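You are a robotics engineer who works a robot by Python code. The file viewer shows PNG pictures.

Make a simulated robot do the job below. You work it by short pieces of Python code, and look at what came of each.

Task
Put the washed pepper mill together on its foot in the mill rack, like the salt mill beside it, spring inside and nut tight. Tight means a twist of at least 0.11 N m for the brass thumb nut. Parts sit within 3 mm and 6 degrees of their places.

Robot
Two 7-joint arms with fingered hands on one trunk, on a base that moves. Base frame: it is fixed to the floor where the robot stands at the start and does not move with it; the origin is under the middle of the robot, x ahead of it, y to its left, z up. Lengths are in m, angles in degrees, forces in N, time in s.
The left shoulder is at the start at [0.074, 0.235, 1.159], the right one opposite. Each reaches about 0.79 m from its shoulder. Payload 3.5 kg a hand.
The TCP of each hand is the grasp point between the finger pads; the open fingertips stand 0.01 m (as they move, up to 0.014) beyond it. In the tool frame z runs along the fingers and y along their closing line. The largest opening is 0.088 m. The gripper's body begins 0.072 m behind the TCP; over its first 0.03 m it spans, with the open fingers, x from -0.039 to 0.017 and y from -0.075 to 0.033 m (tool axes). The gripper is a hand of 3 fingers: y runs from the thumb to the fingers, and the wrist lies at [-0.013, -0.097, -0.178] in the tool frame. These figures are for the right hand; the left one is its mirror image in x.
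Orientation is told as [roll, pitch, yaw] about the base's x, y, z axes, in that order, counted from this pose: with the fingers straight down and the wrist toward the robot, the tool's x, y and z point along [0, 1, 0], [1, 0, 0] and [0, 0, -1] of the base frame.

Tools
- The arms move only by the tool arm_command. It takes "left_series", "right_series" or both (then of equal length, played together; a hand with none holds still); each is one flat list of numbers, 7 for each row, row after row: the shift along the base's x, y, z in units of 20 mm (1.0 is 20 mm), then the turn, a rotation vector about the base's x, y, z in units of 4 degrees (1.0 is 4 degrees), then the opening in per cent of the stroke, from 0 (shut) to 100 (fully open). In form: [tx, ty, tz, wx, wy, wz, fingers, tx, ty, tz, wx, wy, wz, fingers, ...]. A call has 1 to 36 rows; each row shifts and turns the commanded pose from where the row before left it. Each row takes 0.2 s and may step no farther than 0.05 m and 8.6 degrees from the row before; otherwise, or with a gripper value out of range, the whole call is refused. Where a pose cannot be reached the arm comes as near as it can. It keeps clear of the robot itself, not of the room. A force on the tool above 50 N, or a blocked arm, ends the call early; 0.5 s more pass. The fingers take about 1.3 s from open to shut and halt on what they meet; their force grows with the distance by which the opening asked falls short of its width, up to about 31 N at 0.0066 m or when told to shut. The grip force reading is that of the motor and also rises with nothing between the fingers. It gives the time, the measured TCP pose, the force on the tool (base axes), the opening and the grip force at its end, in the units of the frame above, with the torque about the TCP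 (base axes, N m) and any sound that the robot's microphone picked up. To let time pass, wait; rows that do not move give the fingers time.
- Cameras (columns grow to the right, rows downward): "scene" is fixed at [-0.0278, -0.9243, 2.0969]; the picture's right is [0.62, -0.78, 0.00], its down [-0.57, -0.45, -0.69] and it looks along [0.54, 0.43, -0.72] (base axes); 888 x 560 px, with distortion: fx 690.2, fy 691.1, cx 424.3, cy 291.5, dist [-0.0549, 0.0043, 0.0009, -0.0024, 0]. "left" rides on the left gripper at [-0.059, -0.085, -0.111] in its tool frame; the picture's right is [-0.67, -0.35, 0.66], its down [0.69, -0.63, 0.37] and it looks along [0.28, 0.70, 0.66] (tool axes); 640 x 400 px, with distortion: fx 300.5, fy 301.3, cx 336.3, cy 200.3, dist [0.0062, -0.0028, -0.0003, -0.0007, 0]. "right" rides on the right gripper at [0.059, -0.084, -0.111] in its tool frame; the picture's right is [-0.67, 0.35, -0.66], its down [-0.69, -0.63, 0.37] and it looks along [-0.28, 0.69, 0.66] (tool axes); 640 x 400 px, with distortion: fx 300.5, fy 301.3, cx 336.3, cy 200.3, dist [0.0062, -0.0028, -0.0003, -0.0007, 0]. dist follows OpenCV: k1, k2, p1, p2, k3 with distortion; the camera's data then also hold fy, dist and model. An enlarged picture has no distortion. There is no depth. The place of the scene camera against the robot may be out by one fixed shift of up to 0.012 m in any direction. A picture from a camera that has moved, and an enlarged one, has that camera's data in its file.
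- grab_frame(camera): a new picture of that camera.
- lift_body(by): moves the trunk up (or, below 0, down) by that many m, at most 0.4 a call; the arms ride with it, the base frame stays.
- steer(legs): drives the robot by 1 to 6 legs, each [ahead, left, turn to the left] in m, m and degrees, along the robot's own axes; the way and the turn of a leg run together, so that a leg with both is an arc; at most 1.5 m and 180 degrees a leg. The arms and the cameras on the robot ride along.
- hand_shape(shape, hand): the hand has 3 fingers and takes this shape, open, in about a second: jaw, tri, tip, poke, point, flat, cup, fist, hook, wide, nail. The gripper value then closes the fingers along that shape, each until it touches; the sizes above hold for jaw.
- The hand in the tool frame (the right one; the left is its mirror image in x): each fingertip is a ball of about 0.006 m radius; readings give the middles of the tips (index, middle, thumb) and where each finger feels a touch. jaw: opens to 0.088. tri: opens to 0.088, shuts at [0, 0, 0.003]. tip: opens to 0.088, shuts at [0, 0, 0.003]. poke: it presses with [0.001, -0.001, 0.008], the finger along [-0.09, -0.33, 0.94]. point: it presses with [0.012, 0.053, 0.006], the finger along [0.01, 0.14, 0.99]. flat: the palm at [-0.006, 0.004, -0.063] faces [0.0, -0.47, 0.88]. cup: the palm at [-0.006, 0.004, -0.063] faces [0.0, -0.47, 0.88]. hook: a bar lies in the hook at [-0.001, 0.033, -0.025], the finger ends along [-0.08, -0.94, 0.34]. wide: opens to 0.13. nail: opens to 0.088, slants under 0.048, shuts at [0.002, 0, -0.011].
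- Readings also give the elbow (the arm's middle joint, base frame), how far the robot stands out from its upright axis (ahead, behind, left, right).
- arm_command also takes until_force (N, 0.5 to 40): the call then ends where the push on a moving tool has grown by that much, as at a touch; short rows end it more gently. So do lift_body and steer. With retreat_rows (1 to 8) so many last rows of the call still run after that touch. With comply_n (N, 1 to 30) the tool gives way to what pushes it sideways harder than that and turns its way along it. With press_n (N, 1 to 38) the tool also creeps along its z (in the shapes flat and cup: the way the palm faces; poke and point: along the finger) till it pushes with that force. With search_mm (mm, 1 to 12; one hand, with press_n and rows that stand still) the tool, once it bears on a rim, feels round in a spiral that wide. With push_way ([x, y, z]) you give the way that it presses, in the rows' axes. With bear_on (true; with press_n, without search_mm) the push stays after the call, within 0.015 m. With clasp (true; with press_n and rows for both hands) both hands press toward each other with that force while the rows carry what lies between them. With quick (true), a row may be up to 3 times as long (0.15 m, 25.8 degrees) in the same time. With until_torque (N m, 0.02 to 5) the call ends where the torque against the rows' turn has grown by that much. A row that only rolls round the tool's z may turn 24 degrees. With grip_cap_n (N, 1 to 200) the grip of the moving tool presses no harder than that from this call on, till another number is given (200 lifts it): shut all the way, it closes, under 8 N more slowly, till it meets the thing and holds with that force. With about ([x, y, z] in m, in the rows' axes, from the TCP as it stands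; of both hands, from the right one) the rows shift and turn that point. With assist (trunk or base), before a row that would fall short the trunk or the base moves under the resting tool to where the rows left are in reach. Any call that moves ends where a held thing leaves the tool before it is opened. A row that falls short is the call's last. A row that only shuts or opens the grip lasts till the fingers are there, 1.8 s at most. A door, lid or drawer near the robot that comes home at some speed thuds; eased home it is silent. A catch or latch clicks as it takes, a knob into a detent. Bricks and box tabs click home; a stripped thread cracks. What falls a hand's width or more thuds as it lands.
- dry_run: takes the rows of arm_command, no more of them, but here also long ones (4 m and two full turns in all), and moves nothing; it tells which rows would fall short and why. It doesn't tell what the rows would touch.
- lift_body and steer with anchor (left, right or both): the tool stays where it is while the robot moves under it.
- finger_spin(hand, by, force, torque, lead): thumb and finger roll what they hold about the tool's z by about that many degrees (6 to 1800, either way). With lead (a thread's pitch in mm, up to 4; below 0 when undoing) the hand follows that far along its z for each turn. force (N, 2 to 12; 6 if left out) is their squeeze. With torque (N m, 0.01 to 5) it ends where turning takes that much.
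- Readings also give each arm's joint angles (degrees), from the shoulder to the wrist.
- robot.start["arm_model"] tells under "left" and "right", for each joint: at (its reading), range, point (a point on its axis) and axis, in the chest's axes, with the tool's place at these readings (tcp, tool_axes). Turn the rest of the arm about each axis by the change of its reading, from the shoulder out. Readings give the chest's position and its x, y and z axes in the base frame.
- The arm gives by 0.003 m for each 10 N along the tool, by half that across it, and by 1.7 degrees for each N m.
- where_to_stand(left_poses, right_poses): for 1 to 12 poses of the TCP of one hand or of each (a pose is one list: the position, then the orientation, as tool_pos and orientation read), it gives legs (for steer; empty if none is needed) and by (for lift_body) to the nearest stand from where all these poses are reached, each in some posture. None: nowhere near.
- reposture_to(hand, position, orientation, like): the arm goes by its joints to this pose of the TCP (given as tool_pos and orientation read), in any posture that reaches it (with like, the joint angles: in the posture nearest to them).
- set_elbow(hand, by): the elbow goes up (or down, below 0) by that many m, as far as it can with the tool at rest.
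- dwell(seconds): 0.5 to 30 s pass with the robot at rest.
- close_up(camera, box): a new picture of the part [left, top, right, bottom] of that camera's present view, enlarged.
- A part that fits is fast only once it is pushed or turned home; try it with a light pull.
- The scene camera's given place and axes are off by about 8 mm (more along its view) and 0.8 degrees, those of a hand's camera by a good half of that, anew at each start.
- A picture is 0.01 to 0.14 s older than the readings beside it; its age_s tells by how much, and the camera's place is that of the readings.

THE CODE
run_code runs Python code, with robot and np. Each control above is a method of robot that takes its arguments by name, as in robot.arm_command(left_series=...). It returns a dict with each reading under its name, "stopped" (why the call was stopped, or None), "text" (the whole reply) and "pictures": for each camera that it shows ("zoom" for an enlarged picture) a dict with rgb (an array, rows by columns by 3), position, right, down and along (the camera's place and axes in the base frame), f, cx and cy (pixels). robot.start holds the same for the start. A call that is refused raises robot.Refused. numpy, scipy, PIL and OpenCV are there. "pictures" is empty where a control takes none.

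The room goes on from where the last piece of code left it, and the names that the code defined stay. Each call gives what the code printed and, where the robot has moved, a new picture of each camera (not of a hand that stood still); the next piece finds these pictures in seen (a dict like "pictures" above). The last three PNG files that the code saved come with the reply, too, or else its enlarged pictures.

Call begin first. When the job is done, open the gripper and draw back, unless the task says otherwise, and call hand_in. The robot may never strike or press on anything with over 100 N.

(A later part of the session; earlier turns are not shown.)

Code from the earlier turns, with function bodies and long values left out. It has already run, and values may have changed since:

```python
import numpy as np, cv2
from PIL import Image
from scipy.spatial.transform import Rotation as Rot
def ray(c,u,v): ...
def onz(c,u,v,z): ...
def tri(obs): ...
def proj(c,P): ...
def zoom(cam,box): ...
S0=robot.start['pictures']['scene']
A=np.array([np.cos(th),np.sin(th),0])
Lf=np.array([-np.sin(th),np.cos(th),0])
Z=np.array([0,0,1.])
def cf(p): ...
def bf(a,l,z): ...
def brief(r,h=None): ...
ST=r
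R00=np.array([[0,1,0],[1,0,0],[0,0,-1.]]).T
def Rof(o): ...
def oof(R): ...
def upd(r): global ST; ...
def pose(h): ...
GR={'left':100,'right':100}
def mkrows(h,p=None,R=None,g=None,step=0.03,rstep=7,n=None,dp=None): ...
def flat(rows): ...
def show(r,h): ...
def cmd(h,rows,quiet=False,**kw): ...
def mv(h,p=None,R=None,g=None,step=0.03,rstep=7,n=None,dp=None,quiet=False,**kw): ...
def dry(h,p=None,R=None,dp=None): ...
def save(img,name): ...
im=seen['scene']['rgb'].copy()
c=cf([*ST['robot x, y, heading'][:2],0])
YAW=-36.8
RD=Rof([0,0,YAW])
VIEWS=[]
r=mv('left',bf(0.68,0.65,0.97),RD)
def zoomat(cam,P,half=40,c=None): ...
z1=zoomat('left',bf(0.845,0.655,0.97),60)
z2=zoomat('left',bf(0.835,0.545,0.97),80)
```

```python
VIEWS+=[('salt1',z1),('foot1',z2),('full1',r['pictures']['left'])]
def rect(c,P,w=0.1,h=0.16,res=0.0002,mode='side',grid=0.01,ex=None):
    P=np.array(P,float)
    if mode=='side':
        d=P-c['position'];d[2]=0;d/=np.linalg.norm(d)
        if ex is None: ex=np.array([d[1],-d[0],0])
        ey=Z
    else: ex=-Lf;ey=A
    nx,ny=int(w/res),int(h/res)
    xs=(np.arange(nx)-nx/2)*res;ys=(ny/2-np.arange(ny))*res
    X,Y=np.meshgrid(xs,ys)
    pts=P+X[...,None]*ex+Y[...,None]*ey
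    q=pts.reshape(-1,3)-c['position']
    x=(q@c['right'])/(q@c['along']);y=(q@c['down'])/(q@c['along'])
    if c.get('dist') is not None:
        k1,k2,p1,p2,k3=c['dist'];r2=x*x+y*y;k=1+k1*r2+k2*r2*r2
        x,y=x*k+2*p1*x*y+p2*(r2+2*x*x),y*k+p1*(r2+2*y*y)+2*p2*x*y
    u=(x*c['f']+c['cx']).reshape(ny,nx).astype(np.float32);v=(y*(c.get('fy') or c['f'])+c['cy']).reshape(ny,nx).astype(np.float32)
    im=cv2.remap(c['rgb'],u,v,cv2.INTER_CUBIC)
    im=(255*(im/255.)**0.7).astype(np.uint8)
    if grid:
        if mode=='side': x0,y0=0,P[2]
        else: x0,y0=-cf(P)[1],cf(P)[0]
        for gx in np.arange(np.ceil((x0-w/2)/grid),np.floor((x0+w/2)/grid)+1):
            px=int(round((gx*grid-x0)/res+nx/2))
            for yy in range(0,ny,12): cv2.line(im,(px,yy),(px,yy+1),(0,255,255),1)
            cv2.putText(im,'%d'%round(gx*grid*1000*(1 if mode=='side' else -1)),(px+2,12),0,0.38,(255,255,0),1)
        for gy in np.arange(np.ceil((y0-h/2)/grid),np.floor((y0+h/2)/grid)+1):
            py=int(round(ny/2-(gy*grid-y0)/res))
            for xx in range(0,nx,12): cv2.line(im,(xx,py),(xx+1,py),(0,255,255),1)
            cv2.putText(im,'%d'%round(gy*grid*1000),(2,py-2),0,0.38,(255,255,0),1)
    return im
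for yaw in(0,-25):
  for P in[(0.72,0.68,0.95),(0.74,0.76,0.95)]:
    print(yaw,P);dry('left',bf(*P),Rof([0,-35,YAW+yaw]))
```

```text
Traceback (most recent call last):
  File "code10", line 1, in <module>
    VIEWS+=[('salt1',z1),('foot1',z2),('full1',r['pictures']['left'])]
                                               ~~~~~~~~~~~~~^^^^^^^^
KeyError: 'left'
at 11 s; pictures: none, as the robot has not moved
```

```python
print(r['pictures'].keys())
VIEWS+=[('salt1',z1),('foot1',z2),('full1',seen['left'])]
def rect(c,P,w=0.1,h=0.16,res=0.0002,mode='side',grid=0.01,ex=None):
    P=np.array(P,float)
    if mode=='side':
        d=P-c['position'];d[2]=0;d/=np.linalg.norm(d)
        if ex is None: ex=np.array([d[1],-d[0],0])
        ey=Z
    else: ex=-Lf;ey=A
    nx,ny=int(w/res),int(h/res)
    xs=(np.arange(nx)-nx/2)*res;ys=(ny/2-np.arange(ny))*res
    X,Y=np.meshgrid(xs,ys)
    pts=P+X[...,None]*ex+Y[...,None]*ey
    q=pts.reshape(-1,3)-c['position']
    x=(q@c['right'])/(q@c['along']);y=(q@c['down'])/(q@c['along'])
    if c.get('dist') is not None:
        k1,k2,p1,p2,k3=c['dist'];r2=x*x+y*y;k=1+k1*r2+k2*r2*r2
        x,y=x*k+2*p1*x*y+p2*(r2+2*x*x),y*k+p1*(r2+2*y*y)+2*p2*x*y
    u=(x*c['f']+c['cx']).reshape(ny,nx).astype(np.float32);v=(y*(c.get('fy') or c['f'])+c['cy']).reshape(ny,nx).astype(np.float32)
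    im=cv2.remap(c['rgb'],u,v,cv2.INTER_CUBIC)
    im=(255*(im/255.)**0.7).astype(np.uint8)
    if grid:
        if mode=='side': x0,y0=0,P[2]
        else: x0,y0=-cf(P)[1],cf(P)[0]
        for gx in np.arange(np.ceil((x0-w/2)/grid),np.floor((x0+w/2)/grid)+1):
            px=int(round((gx*grid-x0)/res+nx/2))
            for yy in range(0,ny,12): cv2.line(im,(px,yy),(px,yy+1),(0,255,255),1)
            cv2.putText(im,'%d'%round(gx*grid*1000*(1 if mode=='side' else -1)),(px+2,12),0,0.38,(255,255,0),1)
        for gy in np.arange(np.ceil((y0-h/2)/grid),np.floor((y0+h/2)/grid)+1):
            py=int(round(ny/2-(gy*grid-y0)/res))
            for xx in range(0,nx,12): cv2.line(im,(xx,py),(xx+1,py),(0,255,255),1)
            cv2.putText(im,'%d'%round(gy*grid*1000),(2,py-2),0,0.38,(255,255,0),1)
    return im
for yaw in(0,-25):
  for P in[(0.72,0.68,0.95),(0.74,0.76,0.95)]:
    print(yaw,P);dry('left',bf(*P),Rof([0,-35,YAW+yaw]))
```

```text
dict_keys([])
0 (0.72, 0.68, 0.95)
every row is in reach
left fingertips at the last pose, as now bent (base frame): [[1.014, 0.084, 0.976], [1.023, 0.095, 0.976], [0.951, 0.137, 0.92]]
0 (0.74, 0.76, 0.95)
every row is in reach
left fingertips at the last pose, as now bent (base frame): [[1.078, 0.136, 0.976], [1.087, 0.147, 0.976], [1.015, 0.189, 0.92]]
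-25 (0.72, 0.68, 0.95)
left hand would fall short: row 6 (row 6: joint 3, 7 at its end (1 is at the shoulder); short by 0.008 m and 7.0 degrees; another posture of the arm reaches the last pose; with assist the robot looks for a place from which the rows are in reach)
left fingertips at the last pose, as now bent (base frame): [[0.999, 0.074, 0.977], [1.012, 0.08, 0.977], [0.965, 0.149, 0.921]]
-25 (0.74, 0.76, 0.95)
every row is in reach
left fingertips at the last pose, as now bent (base frame): [[1.062, 0.127, 0.977], [1.075, 0.132, 0.977], [1.028, 0.201, 0.921]]
at 11 s; pictures: scene
```

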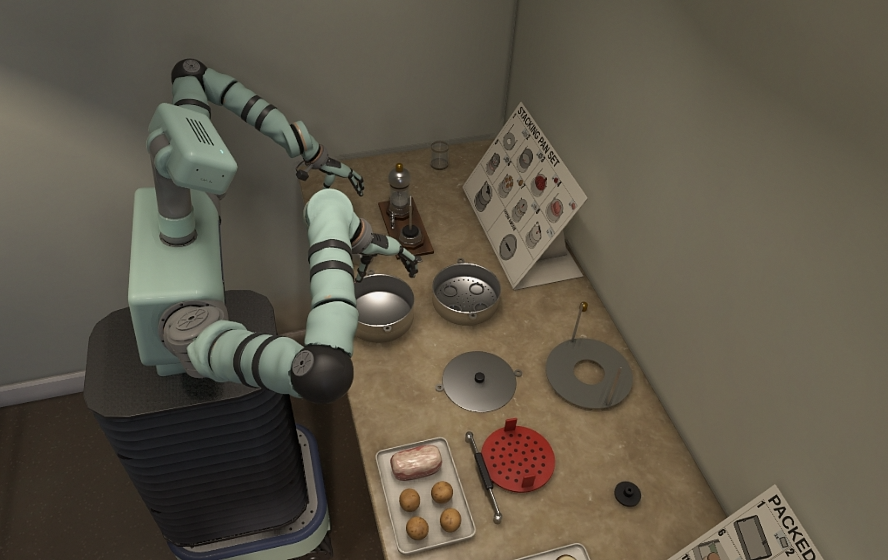

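```python
r=mv('left',bf(0.74,0.74,0.94),Rof([0,-40,YAW]),step=.02,rstep=5)
print(ST['left_joint angles'],ST['stands out'],cf(ST['left_elbow']))
z1=zoomat('left',bf(0.845,0.655,0.97),70)
z2=zoomat('left',bf(0.835,0.545,0.97),70)
VIEWS+=[('salt2',z1),('foot2',z2)]
print(cf(z1['position']))
save(np.hstack([rect(z1,bf(0.845,0.655,0.97),h=.2,res=.00025),rect(z2,bf(0.8345,0.544,0.97),h=.2,res=.00025)]),'a.png')
save(z1['rgb'],'b.png')
```

```text
left t 13.3 cf [0.7383 0.7404 0.9397] o [0.4, -40.1, -36.9] F [0.4, -0.1, 0.0] T [-0.02, -0.01, -0.02] gap 0.0874 gf 0.2 | stopped: None ["left joints allow a turn about the tool's z of: [20.0, -40.0]"] {}
[46.7, 110.4, -83.8, 123.5, -40.3, -49.3, 163.8] [0.508, 0.246, 0.598, 0.5] [0.3687 0.8145 1.2296]
[0.6031 0.6804 0.9683]
at 13 s; pictures: scene, left, a.png, b.png
```

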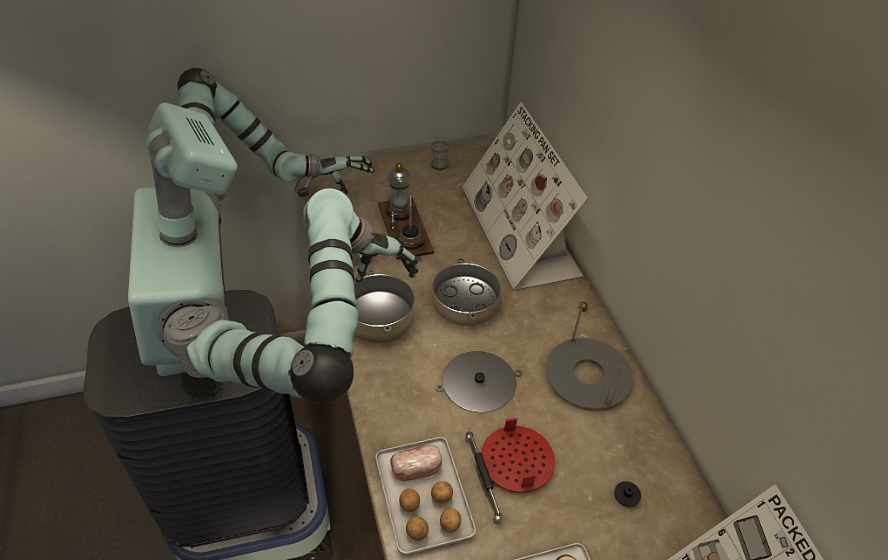

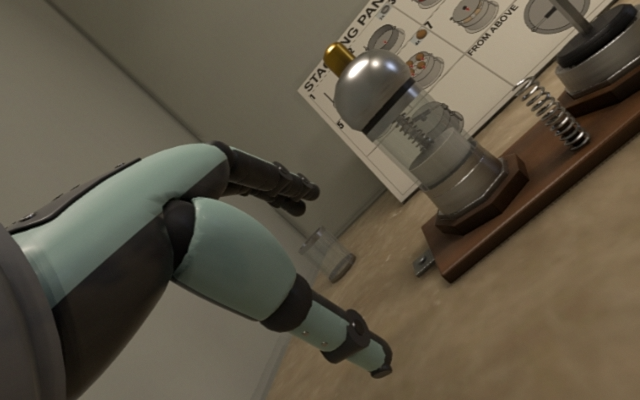

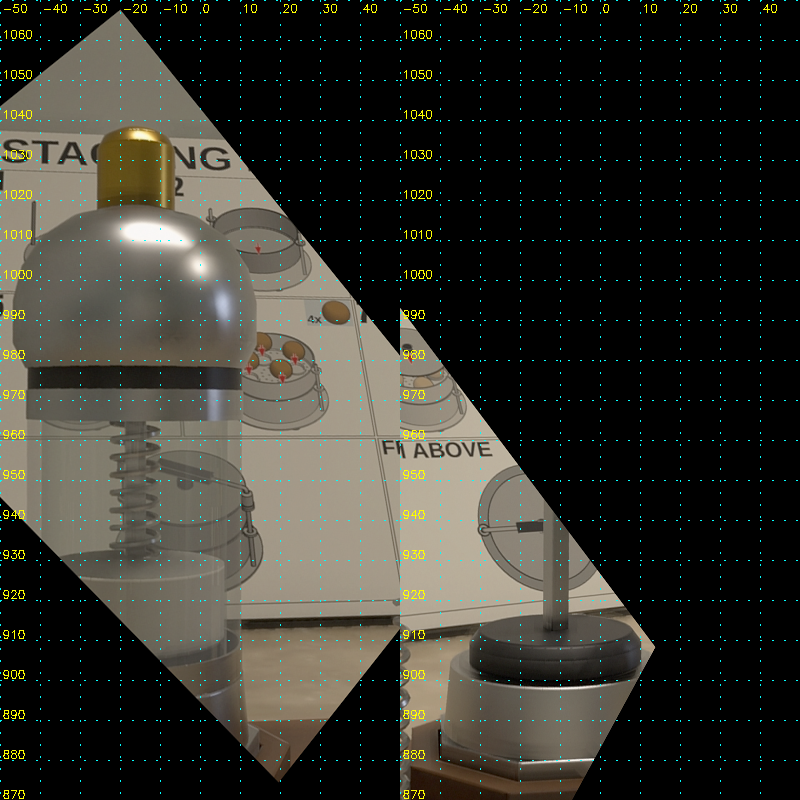

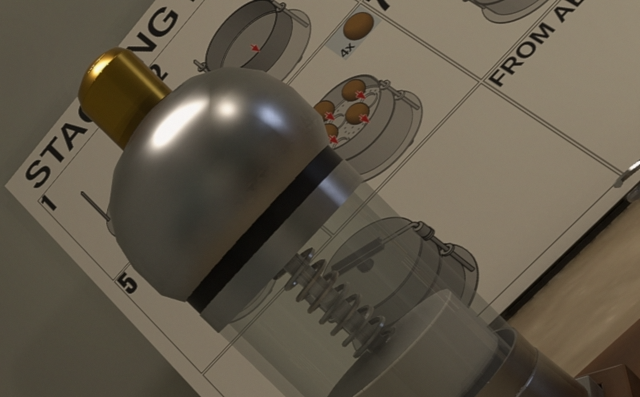

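```python
CAL={'left':[],'right':[]}
def grab(h):
    c=robot.grab_frame(camera=h)['pictures'][h]
    c['tool']=pose(h) if h!='scene' else None
    return c
def cal(h):
    c=grab(h);CAL[h].append(c);return c
cal('left')
mv('left',bf(0.72,0.70,1.02),Rof([0,-25,YAW]),step=.02,rstep=5);cal('left')
mv('left',bf(0.72,0.62,1.10),Rof([0,-10,YAW]),step=.03,rstep=5);cal('left')
mv('left',bf(0.78,0.60,1.11),Rof([0,0,YAW]),step=.03,rstep=5);cal('left')
mv('left',bf(0.80,0.62,1.11),Rof([0,0,YAW-35]),step=.03,rstep=6);cal('left')
mv('left',bf(0.74,0.56,1.08),Rof([0,0,YAW+30]),step=.03,rstep=6);cal('left')
mv('left',bf(0.76,0.60,1.10),Rof([-25,0,YAW+10]),step=.03,rstep=6);cal('left')
mv('left',bf(0.76,0.62,1.10),Rof([22,0,YAW]),step=.03,rstep=6);cal('left')
ims=[c['rgb'] for c in CAL['left']]
save(np.vstack([np.hstack(ims[0:2]),np.hstack(ims[2:4])]),'a.png')
save(np.vstack([np.hstack(ims[4:6]),np.hstack(ims[6:8])]),'b.png')
```

```text
left t 14.8 cf [0.7203 0.6985 1.0207] o [0.2, -25.2, -37.0] F [-0.1, -0.1, 1.0] T [-0.02, 0.02, -0.01] gap 0.0874 gf 0.0 | stopped: None ["left joints allow a turn about the tool's z of: [280.0, -70.0]"] {}
left t 16.5 cf [0.7208 0.6212 1.0997] o [0.0, -10.1, -36.4] F [0.0, 0.1, -0.1] T [0.02, 0.04, 0.0] gap 0.0874 gf 0.1 | stopped: None ["left joints allow a turn about the tool's z of: [100.0, -80.0]"] {}
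left t 17.6 cf [0.7803 0.5987 1.11  ] o [-0.1, 0.3, -36.8] F [-0.1, 0.2, -0.5] T [0.01, -0.04, 0.0] gap 0.0874 gf 0.1 | stopped: None ["left joints allow a turn about the tool's z of: [60.0, -70.0]"] {}
left t 19.2 cf [0.8002 0.6208 1.1089] o [-0.2, 0.1, -72.1] F [-0.1, 0.5, -0.7] T [-0.04, -0.02, 0.04] gap 0.0874 gf 0.0 | stopped: None ["left joints allow a turn about the tool's z of: [20.0, -100.0]"] {}
left t 21.8 cf [0.7402 0.5589 1.0808] o [-0.1, -0.3, -6.6] F [0.2, 0.7, -0.9] T [-0.02, 0.0, 0.0] gap 0.0874 gf 0.1 | stopped: None ["left joints allow a turn about the tool's z of: [110.0, -40.0]"] {}
left t 23.7 cf [0.7597 0.6005 1.0996] o [-25.0, 0.5, -27.0] F [-0.9, -0.7, 0.6] T [0.0, 0.01, 0.01] gap 0.0874 gf 0.1 | stopped: None ["left joints allow a turn about the tool's z of: [20.0, -100.0]"] {}
left t 25.9 cf [0.7592 0.6183 1.1011] o [22.2, -0.3, -37.1] F [0.1, 0.0, 0.6] T [0.0, 0.01, -0.01] gap 0.0874 gf 0.1 | stopped: None ["left joints allow a turn about the tool's z of: [90.0, -50.0]"] {}
at 26 s; pictures: scene, left, a.png, b.png
```

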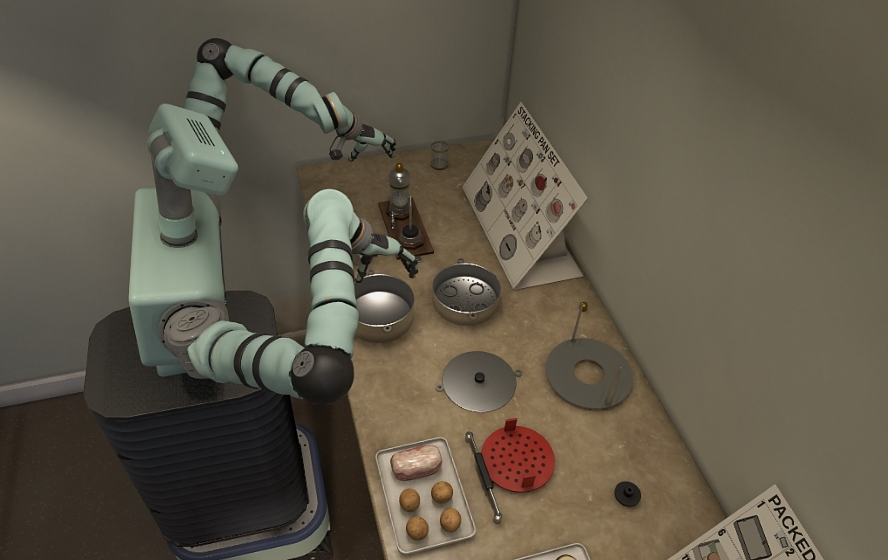

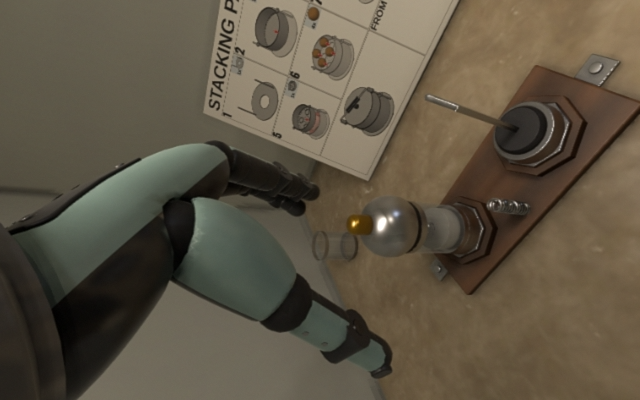

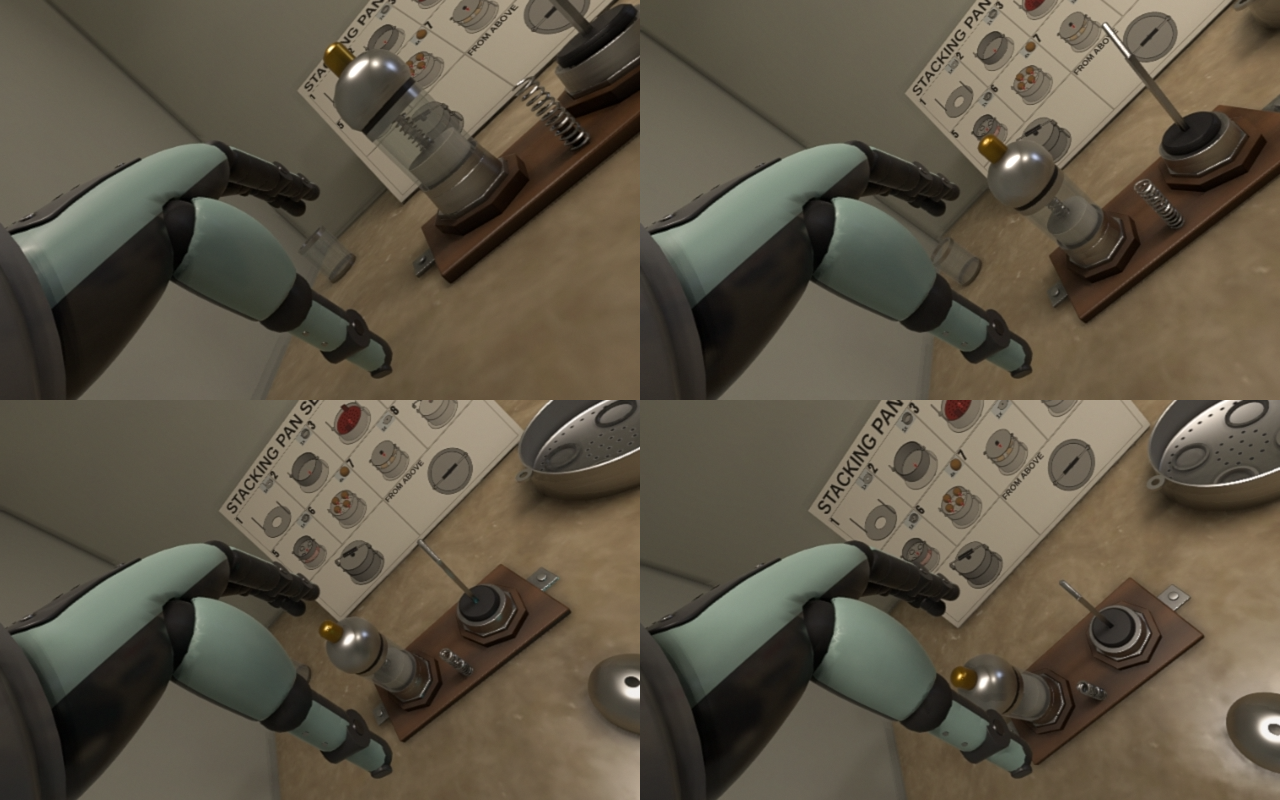

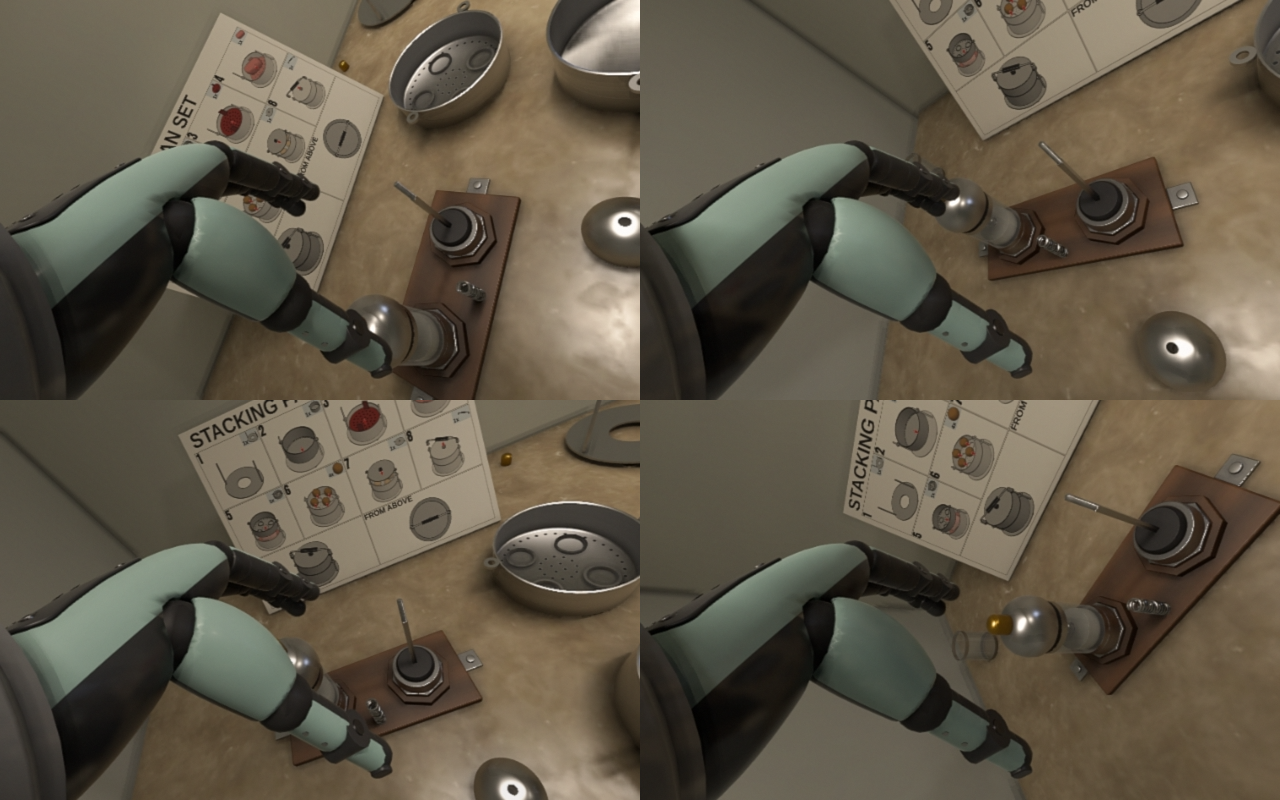

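```python
from scipy.optimize import least_squares
def camR(c): return np.stack([c['right'],c['down'],c['along']],1)
for c in CAL['left']:
    p,R=c['tool'];print(R.T@(c['position']-p),Rot.from_matrix(R.T@camR(c)).as_rotvec(degrees=True))
def handmask(h):
    m=np.full((400,640),255,np.uint8)
    poly=np.array([(0,210),(140,140),(225,130),(325,175),(325,215),(305,225),(320,280),(400,330),(400,385),(360,390),(260,335),(180,300),(80,400),(0,400)])
    if h=='right': poly=np.array([(640,180),(520,130),(450,120),(340,175),(345,215),(385,225),(350,270),(255,345),(255,390),(300,390),(420,335),(500,300),(590,400),(640,400)])
    cv2.fillPoly(m,[poly],0);return m
def norm_pts(c,uv):
    K=np.array([[c['f'],0,c['cx']],[0,c.get('fy') or c['f'],c['cy']],[0,0,1]])
    d=np.array(c['dist'],float) if c.get('dist') is not None else np.zeros(5)
    return cv2.undistortPoints(np.array(uv,float).reshape(-1,1,2),K,d)[:,0]
def feats(c,h):
    g=cv2.cvtColor(c['rgb'],cv2.COLOR_RGB2GRAY)
    g=cv2.createCLAHE(2.0,(4,4)).apply(g)
    s=cv2.SIFT_create(contrastThreshold=0.015,enable_precise_upscale=True)
    k,d=s.detectAndCompute(g,handmask(h))
    return np.array([x.pt for x in k]),d
def corr(c,x):
    R=camR(c);return c['position']+R@x[:3],R@Rot.from_rotvec(x[3:6]).as_matrix()
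def matches(cs,h):
    F=[feats(c,h) for c in cs];M=[]
    for i in range(len(cs)):
        for j in range(i+1,len(cs)):
            m=cv2.BFMatcher().knnMatch(F[i][1],F[j][1],k=2)
            m=[a for a,b in m if a.distance<0.78*b.distance]
            if len(m)<3:continue
            a=norm_pts(cs[i],F[i][0][[x.queryIdx for x in m]]);b=norm_pts(cs[j],F[j][0][[x.trainIdx for x in m]])
            M.append((i,j,np.c_[a,np.ones(len(a))],np.c_[b,np.ones(len(b))]))
    return M
def epi(x,cs,M,per=False):
    out=[]
    P=[]
    for k,c in enumerate(cs):
        xx=x[:6]+(x[6+6*k:12+6*k] if len(x)>6 else 0)
        P.append(corr(c,xx))
    for i,j,a,b in M:
        (pi,Ri),(pj,Rj)=P[i],P[j]
        t=pj-pi;t=t/np.linalg.norm(t)
        E=Ri.T@np.array([[0,-t[2],t[1]],[t[2],0,-t[0]],[-t[1],t[0],0]])@Rj
        Eb=b@E.T;Ea=a@E
        out.append(300*np.sum(a*Eb,1)/np.sqrt(Eb[:,0]**2+Eb[:,1]**2+Ea[:,0]**2+Ea[:,1]**2))
    return out if per else np.concatenate(out)
def fitcal(cs,h):
    M=matches(cs,h);x=np.zeros(6)
    for thr in(8,3,1.5):
        e=epi(x,cs,M,True)
        M2=[(i,j,a[abs(r)<thr],b[abs(r)<thr]) for (i,j,a,b),r in zip(M,e)]
        x=least_squares(lambda x:np.r_[epi(x,cs,M2),x[:3]/0.005*.3,x[3:]/0.008*.3],x,loss='soft_l1',f_scale=.4,x_scale=.003).x
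        e=epi(x,cs,M2);print(thr,len(e),np.median(abs(e)),x[:3],np.degrees(x[3:]))
    n=len(cs)
    sig=np.r_[[.005]*3,[.008]*3,np.tile([.0003]*3+[.001]*3,n)]
    s=least_squares(lambda x:np.r_[epi(x,cs,M2)/.5,x/sig],np.r_[x,np.zeros(6*n)],loss='soft_l1',f_scale=1.5,x_scale=sig)
    cov=np.linalg.inv(s.jac.T@s.jac)
    print('full',np.median(abs(epi(s.x,cs,M2))),s.x[:3],np.degrees(s.x[3:6]),'sd',np.sqrt(np.diag(cov))[:3],np.degrees(np.sqrt(np.diag(cov))[3:6]))
    print([(i,j,len(a)) for i,j,a,b in M2])
    return s.x
XL=fitcal(CAL['left'],'left')
print(XL[6:].reshape(-1,6)*1000)
```

```text
[-0.0595 -0.0849 -0.1093] [ -41.4531  -46.9365 -130.7184]
[-0.0591 -0.0837 -0.1089] [ -41.5257  -46.8532 -130.9449]
[-0.0592 -0.085  -0.1101] [ -41.2972  -47.0154 -130.8046]
[-0.0588 -0.0846 -0.1101] [ -41.5195  -46.9118 -130.7908]
[-0.0594 -0.0855 -0.1097] [ -41.633   -46.7981 -130.794 ]
[-0.0581 -0.0847 -0.1109] [ -41.6788  -46.8378 -130.7666]
[-0.0605 -0.0848 -0.1106] [ -41.8301  -46.8014 -130.7309]
[-0.0586 -0.0827 -0.1097] [ -41.685   -46.9337 -130.7727]
8 3533 0.2954314536911326 [ 0.0044  0.0005 -0.0024] [0.2598 0.6307 0.3326]
3 3364 0.26074644229355526 [ 0.0063  0.     -0.0029] [0.1925 0.4171 0.291 ]
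1.5 3249 0.24541757072114656 [ 0.0066 -0.0003 -0.0029] [0.1553 0.3716 0.2927]
full 0.15071527617331856 [ 0.0056  0.0003 -0.0022] [0.01   0.4859 0.2274] sd [0.0006 0.0006 0.001 ] [0.0793 0.0711 0.0879]
[(0, 1, 78), (0, 2, 47), (0, 3, 50), (0, 4, 12), (0, 5, 6), (0, 6, 32), (0, 7, 31), (1, 2, 175), (1, 3, 158), (1, 4, 22), (1, 5, 46), (1, 6, 108), (1, 7, 128), (2, 3, 310), (2, 4, 91), (2, 5, 107), (2, 6, 243), (2, 7, 207), (3, 4, 126), (3, 5, 122), (3, 6, 309), (3, 7, 241), (4, 5, 30), (4, 6, 163), (4, 7, 27), (5, 6, 72), (5, 7, 148), (6, 7, 160)]
[[-0.0752  0.0356  0.3018 -1.2802 -0.9248 -0.3604]
 [ 0.1356 -0.0269 -0.2553  0.8262 -0.9426  0.1773]
 [-0.2096 -0.243   0.5277  0.2257  0.2056  0.0178]
 [ 0.1309 -0.181   0.5508 -1.4472  0.5166  0.1135]
 [-0.0223 -0.0243 -0.036  -0.2371  0.335   0.4426]
 [-0.0096  0.0905 -0.3159  3.3946  0.4765  0.1818]
 [-0.3374  0.0012 -0.0616  0.0123 -0.2524 -1.6298]
 [ 0.4749  0.4243 -0.6587 -0.0792  0.4941  0.6558]]
at 26 s; pictures: none, as the robot has not moved
```

```python
XC={'left':XL[:6].copy(),'right':np.zeros(6),'scene':np.zeros(6)}
def fix(c,h):
    p,R=corr(c,XC[h]);d=dict(c);d['position']=p;d['right'],d['down'],d['along']=R.T;d['raw']=c;return d
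# mount (nominal) from mean of views
MNT={}
def mount(h):
    ts=[];Rs=[]
    for c in CAL[h]:
        p,R=c['tool'];ts.append(R.T@(c['position']-p));Rs.append(R.T@camR(c))
    MNT[h]=(np.mean(ts,0),Rot.from_matrix(np.array(Rs)).mean().as_matrix())
mount('left');print(MNT)
def toolof(c,h):
    c=c.get('raw',c);t,Rm=MNT[h];R=Rot.from_matrix(camR(c)).as_matrix()@Rm.T;return c['position']-R@t,R
def drawball(im,c,P,r,col):
    u,v=proj(c,P)[0];d=np.linalg.norm(P-c['position']);n=(P-c['position'])/d
    e1=np.cross(n,c['right']);e1/=np.linalg.norm(e1);e2=np.cross(n,e1)
    t=np.linspace(0,2*np.pi,40);Q=P+r*(np.outer(np.cos(t),e1)+np.outer(np.sin(t),e2))
    cv2.polylines(im,[np.round(proj(c,Q)*8).astype(np.int32)],True,col,1,cv2.LINE_AA,3)
ims=[]
for box in([270,160,366,220],[330,330,426,390]):
    z=zoom('left',box);im=(255*(z['rgb']/255.)**.55).astype(np.uint8)
    p,R=toolof(z,'left')
    for t in ST['left_fingertips']:
        drawball(im,z,p+R@t,.006,(255,0,0));drawball(im,fix(z,'left'),p+R@t,.006,(0,255,0))
    ims.append(im)
save(np.hstack(ims),'a.png')
C=[fix(c,'left') for c in CAL['left']]
p,e=tri([(C[1],465,24),(C[2],419,141),(C[3],421,181),(C[4],395,183),(C[5],401,143),(C[6],401,199),(C[7],426,97)]);print('tip',cf(p),e)
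p,e=tri([(C[1],543,128),(C[2],477,202),(C[3],470,226),(C[4],450,226),(C[5],453,195),(C[6],413,261),(C[7],514,129)]);print('base',cf(p),e)
p,e=tri([(C[2],633,282),(C[3],633,329),(C[4],625,221),(C[5],532,348),(C[6],513,393)]);print('dome',cf(p),e)
p,e=tri([(C[1],504,188),(C[2],447,254),(C[3],444,287),(C[4],464,287),(C[5],404,241),(C[6],372,305),(C[7],492,205)]);print('spring top',cf(p),e)
p,e=tri([(C[4],344,66),(C[6],506,59)]);print('nut',cf(p),e)
```

```text
{'left': (array([-0.0591, -0.0845, -0.1099]), array([[-0.6699,  0.6855,  0.2851],
       [-0.3483, -0.6293,  0.6948],
       [ 0.6557,  0.3661,  0.6603]]))}
tip [0.842  0.5465 1.02  ] [0.0009, 0.0008, 0.0005, 0.0007, 0.0009, 0.002, 0.0015]
base [0.8408 0.5482 0.9099] [0.0004, 0.0034, 0.0006, 0.0014, 0.0035, 0.0002, 0.0015]
dome [0.7055 0.5151 0.896 ] [0.0008, 0.0015, 0.001, 0.0002, 0.0018]
spring top [0.8058 0.6064 0.9176] [0.0006, 0.0011, 0.0003, 0.0004, 0.0015, 0.0005, 0.0037]
nut [1.2121 0.2138 0.8574] [0.0002, 0.0002]
at 26 s; pictures: a.png
```

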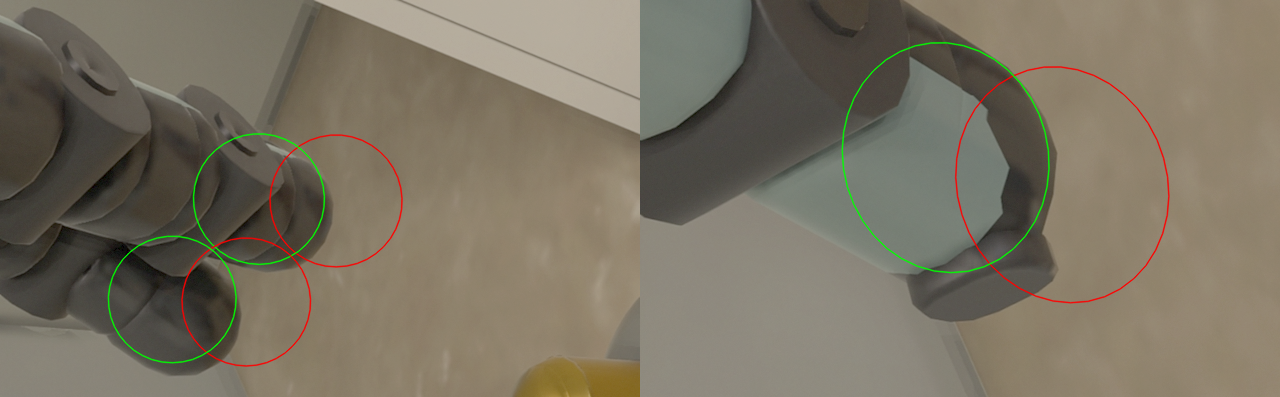

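```python
mv('left',bf(0.74,0.68,1.12),RD,quiet=True)
for P,o in[((0.72,0.25,1.14),(0,0,0)),((0.74,0.36,1.12),(0,0,20)),((0.78,0.40,1.10),(0,0,45)),((0.76,0.38,1.08),(0,-20,30)),((0.74,0.38,1.10),(20,-10,20)),((0.76,0.38,1.10),(-20,-10,40)),((0.83,0.38,1.08),(0,-15,65))]:
    Rr=Rof([o[0],o[1],YAW+o[2]])
    mv('right',bf(*P),Rr,rstep=6);cal('right')
    print(ST['right_joint angles'],cf(ST['right_elbow']))
ims=[c['rgb'] for c in CAL['right']];ims.append(ims[0]*0)
save(np.vstack([np.hstack(ims[0:2]),np.hstack(ims[2:4])]),'a.png')
save(np.vstack([np.hstack(ims[4:6]),np.hstack(ims[6:8])]),'b.png')
XR=fitcal(CAL['right'],'right');XC['right']=XR[:6].copy();mount('right')
ims=[]
for box in([320,160,416,220],[230,330,326,390]):
    z=zoom('right',box);im=(255*(z['rgb']/255.)**.55).astype(np.uint8)
    p,R=toolof(z,'right')
    for t in ST['right_fingertips']:
        drawball(im,z,p+R@t,.006,(255,0,0));drawball(im,fix(z,'right'),p+R@t,.006,(0,255,0))
    ims.append(im)
save(np.hstack(ims),'c.png')
```

```text
right t 28.6 cf [0.7201 0.2486 1.1394] o [0.0, 0.2, -36.4] F [0.1, -1.3, -0.3] T [0.0, -0.03, 0.03] gap 0.0875 gf 0.0 | stopped: None ["right joints allow a turn about the tool's z of: [320.0, -50.0]"] {}
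[114.3, 52.0, -67.5, 117.6, -138.2, 116.1, -128.4] [ 0.6127 -0.0496  1.2899]
right t 30.5 cf [0.7421 0.361  1.1203] o [0.1, 0.1, -17.3] F [-0.2, -0.5, -0.6] T [-0.01, 0.0, 0.01] gap 0.0875 gf 0.1 | stopped: None ["right joints allow a turn about the tool's z of: [90.0, -30.0]"] {}
[111.8, 35.1, -66.6, 102.5, -138.6, 103.4, -138.3] [0.6424 0.0295 1.258 ]
right t 32.8 cf [0.7773 0.3978 1.1024] o [-0.2, -0.4, 8.2] F [-0.3, 0.5, -1.0] T [0.03, 0.01, 0.02] gap 0.0875 gf 0.1 | stopped: None ["right joints allow a turn about the tool's z of: [90.0, -10.0]"] {}
[105.5, 30.2, -63.7, 89.6, -128.2, 85.3, -164.4] [0.6538 0.0415 1.2221]
right t 34.4 cf [0.7592 0.3805 1.0782] o [0.4, -19.7, -7.0] F [-0.8, -0.3, -0.6] T [0.0, 0.0, 0.02] gap 0.0875 gf 0.1 | stopped: None ["right joints allow a turn about the tool's z of: [330.0, -40.0]"] {}
[101.7, 37.0, -71.3, 114.7, -160.7, 86.1, -126.0] [0.6486 0.0022 1.2099]
right t 35.5 cf [0.7409 0.379  1.1017] o [19.7, -10.3, -16.4] F [0.0, -0.4, 0.8] T [-0.01, 0.02, -0.01] gap 0.0875 gf 0.0 | stopped: None ["right joints allow a turn about the tool's z of: [330.0, -40.0]"] {}
[96.2, 39.1, -60.4, 114.2, -147.9, 84.8, -119.7] [ 0.6484 -0.0146  1.1908]
right t 37.4 cf [0.7605 0.3809 1.0998] o [-20.2, -9.8, 3.1] F [0.0, 0.0, -0.6] T [0.0, 0.01, -0.01] gap 0.0875 gf 0.1 | stopped: None ["right joints allow a turn about the tool's z of: [70.0, -30.0]"] {}
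[119.4, 32.7, -81.5, 105.7, -144.9, 88.0, -142.6] [0.6341 0.0504 1.2893]
right t 39.9 cf [0.8314 0.3798 1.0807] o [0.4, -15.1, 27.9] F [0.4, -0.2, -0.3] T [0.02, 0.03, 0.04] gap 0.0875 gf 0.0 | stopped: None ["right joints allow a turn about the tool's z of: [90.0, -70.0]"] {}
[145.9, 22.6, -145.2, 85.4, -107.9, -29.6, -89.9] [0.5668 0.1206 1.3758]
8 2916 0.346405040801403 [ 0.0007 -0.0003  0.0033] [-0.4776 -0.0888 -0.3832]
3 2835 0.3320105778925374 [ 0.0006 -0.0004  0.0034] [-0.4953 -0.0847 -0.3871]
1.5 2729 0.3170380861149866 [ 0.0005 -0.0006  0.0033] [-0.521  -0.0626 -0.3919]
full 0.154487054102504 [-0.0007  0.0008  0.0042] [-0.2056 -0.0707 -0.5211] sd [0.0008 0.0007 0.0008] [0.1115 0.0923 0.0994]
[(0, 1, 76), (0, 2, 50), (0, 3, 58), (0, 4, 56), (0, 5, 74), (0, 6, 38), (1, 2, 143), (1, 3, 182), (1, 4, 214), (1, 5, 192), (1, 6, 38), (2, 3, 175), (2, 4, 241), (2, 5, 160), (2, 6, 87), (3, 4, 283), (3, 5, 285), (3, 6, 47), (4, 5, 208), (4, 6, 65), (5, 6, 57)]
at 40 s; pictures: scene, right, left, a.png, b.png, c.png
```

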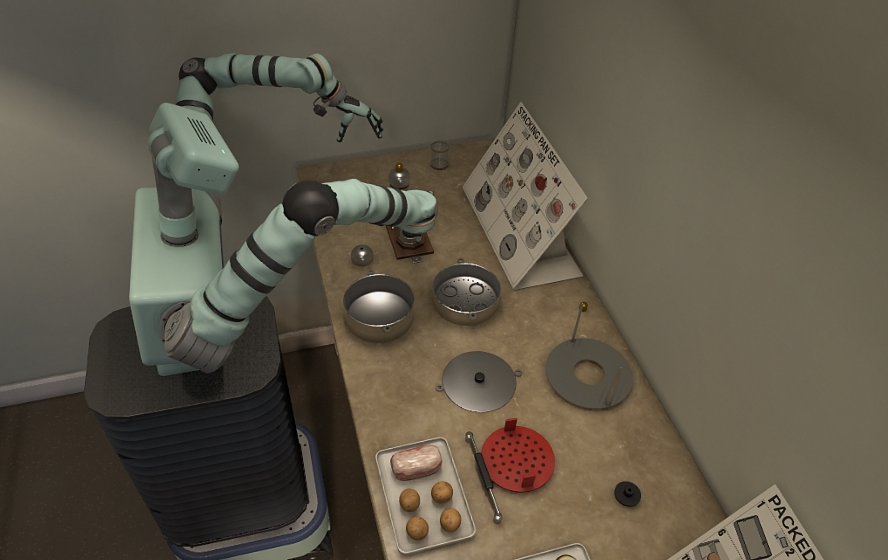

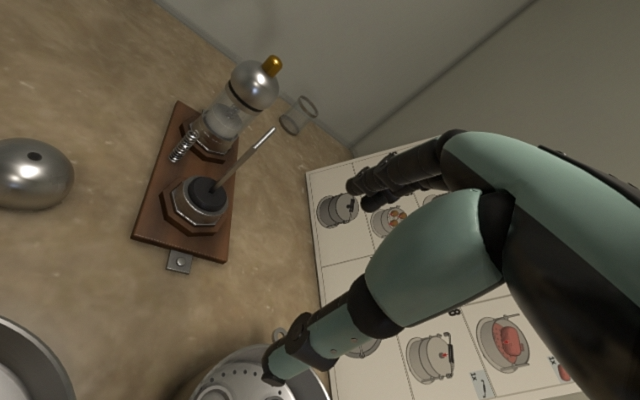

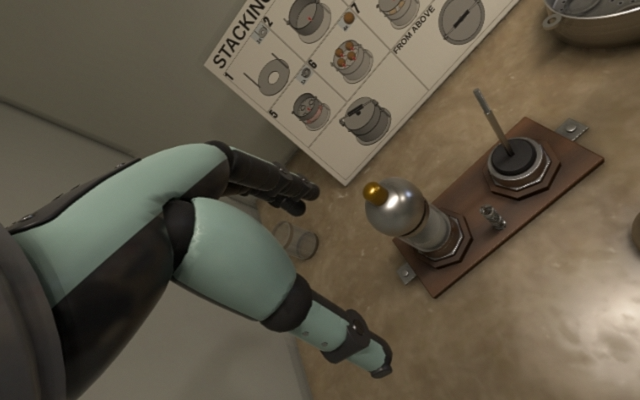

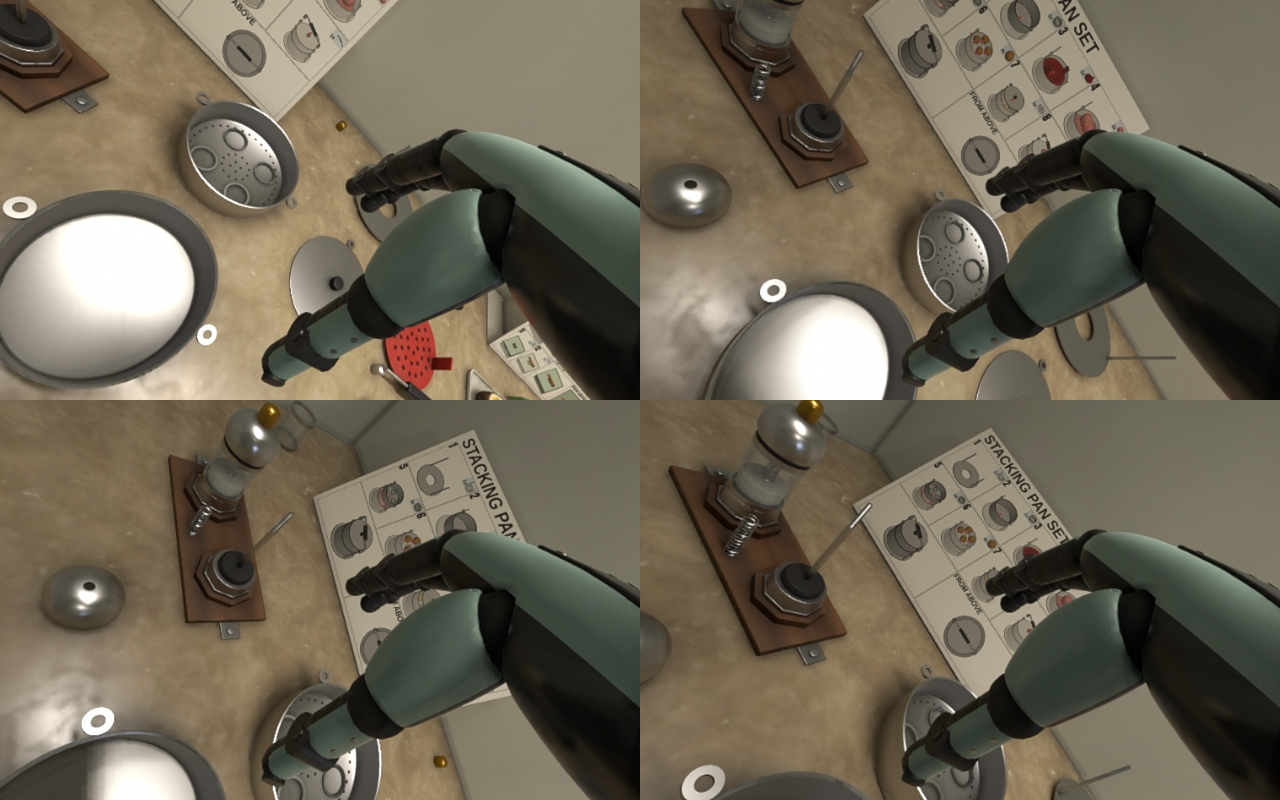

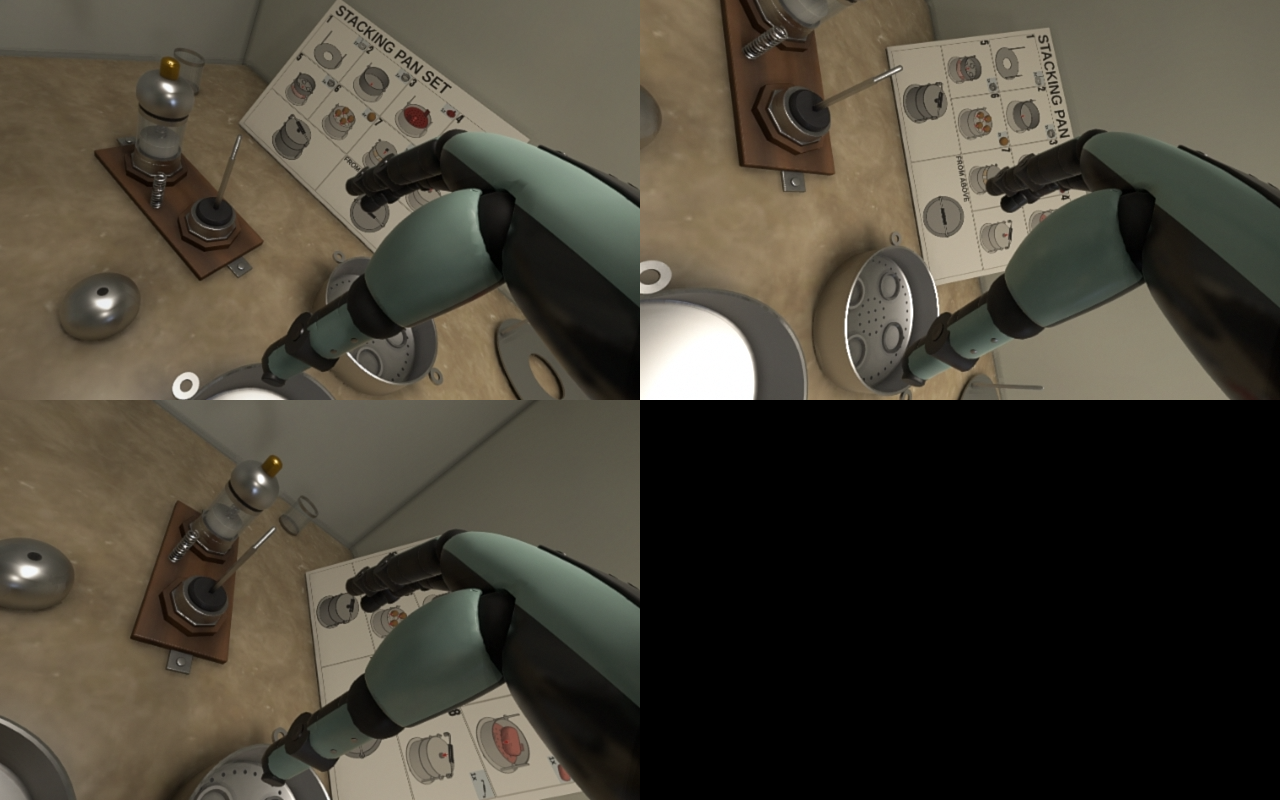

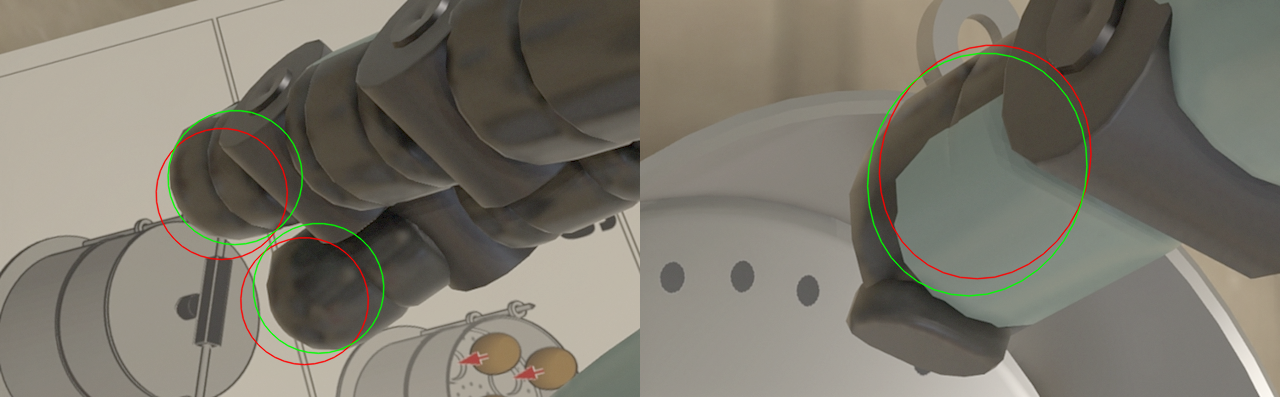

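```python
def zfix(h,P,size=0.05,c=None):
    # zoom so that 'size' m fills the picture height
    if c is None: c=grab(h)
    cc=fix(c,h);d=(np.array(P)-cc['position'])@cc['along']
    H,W=c['rgb'].shape[:2]
    half=float(np.clip(size/2/d*c['f'],H/12,H/2))
    u,v=proj(cc,np.array(P,float))[0];hw=half*W/H
    u=np.clip(u,hw,W-hw);v=np.clip(v,half,H-half)
    return fix(zoom(h,[u-hw,v-half,u+hw,v+half]),h)
def exof(c,P):
    d=np.array(P)-c['position'];d[2]=0;d/=np.linalg.norm(d);return np.array([d[1],-d[0],0])
def two(P,w=0.04,h=0.06,res=0.0001,cams=('left','right'),name='a.png',grid=0.005):
    ims=[];zs={}
    for k in cams:
        z=zfix(k,P,max(w,h)*1.15);zs[k]=z
        ims.append(rect(z,P,w,h,res,grid=grid))
        d=np.array(P)-z['position']
        print(k,'ex(cf)',cf(exof(z,P))[:2],'elev',round(np.degrees(np.arctan2(-d[2],np.hypot(*d[:2]))),1),'dist',round(np.linalg.norm(d),3))
    save(np.hstack(ims),name);return zs
def solve2(zs,P,offs):
    # offs: {cam:(x_mm,z_mm)} read in the rectified pictures
    obs=[]
    for k,(x,zz) in offs.items():
        Q=np.array(P,float)+exof(zs[k],P)*x/1000;Q[2]=zz/1000
        obs.append((zs[k],*proj(zs[k],Q)[0]))
    p,e=tri(obs);print('->',cf(p),e);return p
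SH=bf(0.842,0.547,1.0)
za=two(SH,name='a.png')
SP=bf(0.806,0.606,0.895)
zb=two(SP,h=.07,name='b.png')
GL=bf(1.015,0.87,0.89)
zc=two(GL,w=.08,h=.12,res=.00018,name='c.png',grid=.01)
```

```text
left ex(cf) [-0.3501 -0.9367] elev 48.4 dist 0.305
right ex(cf) [ 0.9108 -0.4129] elev 31.4 dist 0.308
left ex(cf) [-0.0775 -0.997 ] elev 65.2 dist 0.367
right ex(cf) [ 0.9717 -0.2364] elev 40.8 dist 0.406
left ex(cf) [ 0.5705 -0.8213] elev 37.4 dist 0.556
right ex(cf) [ 0.8942 -0.4476] elev 23.3 dist 0.685
at 40 s; pictures: a.png, b.png, c.png
```

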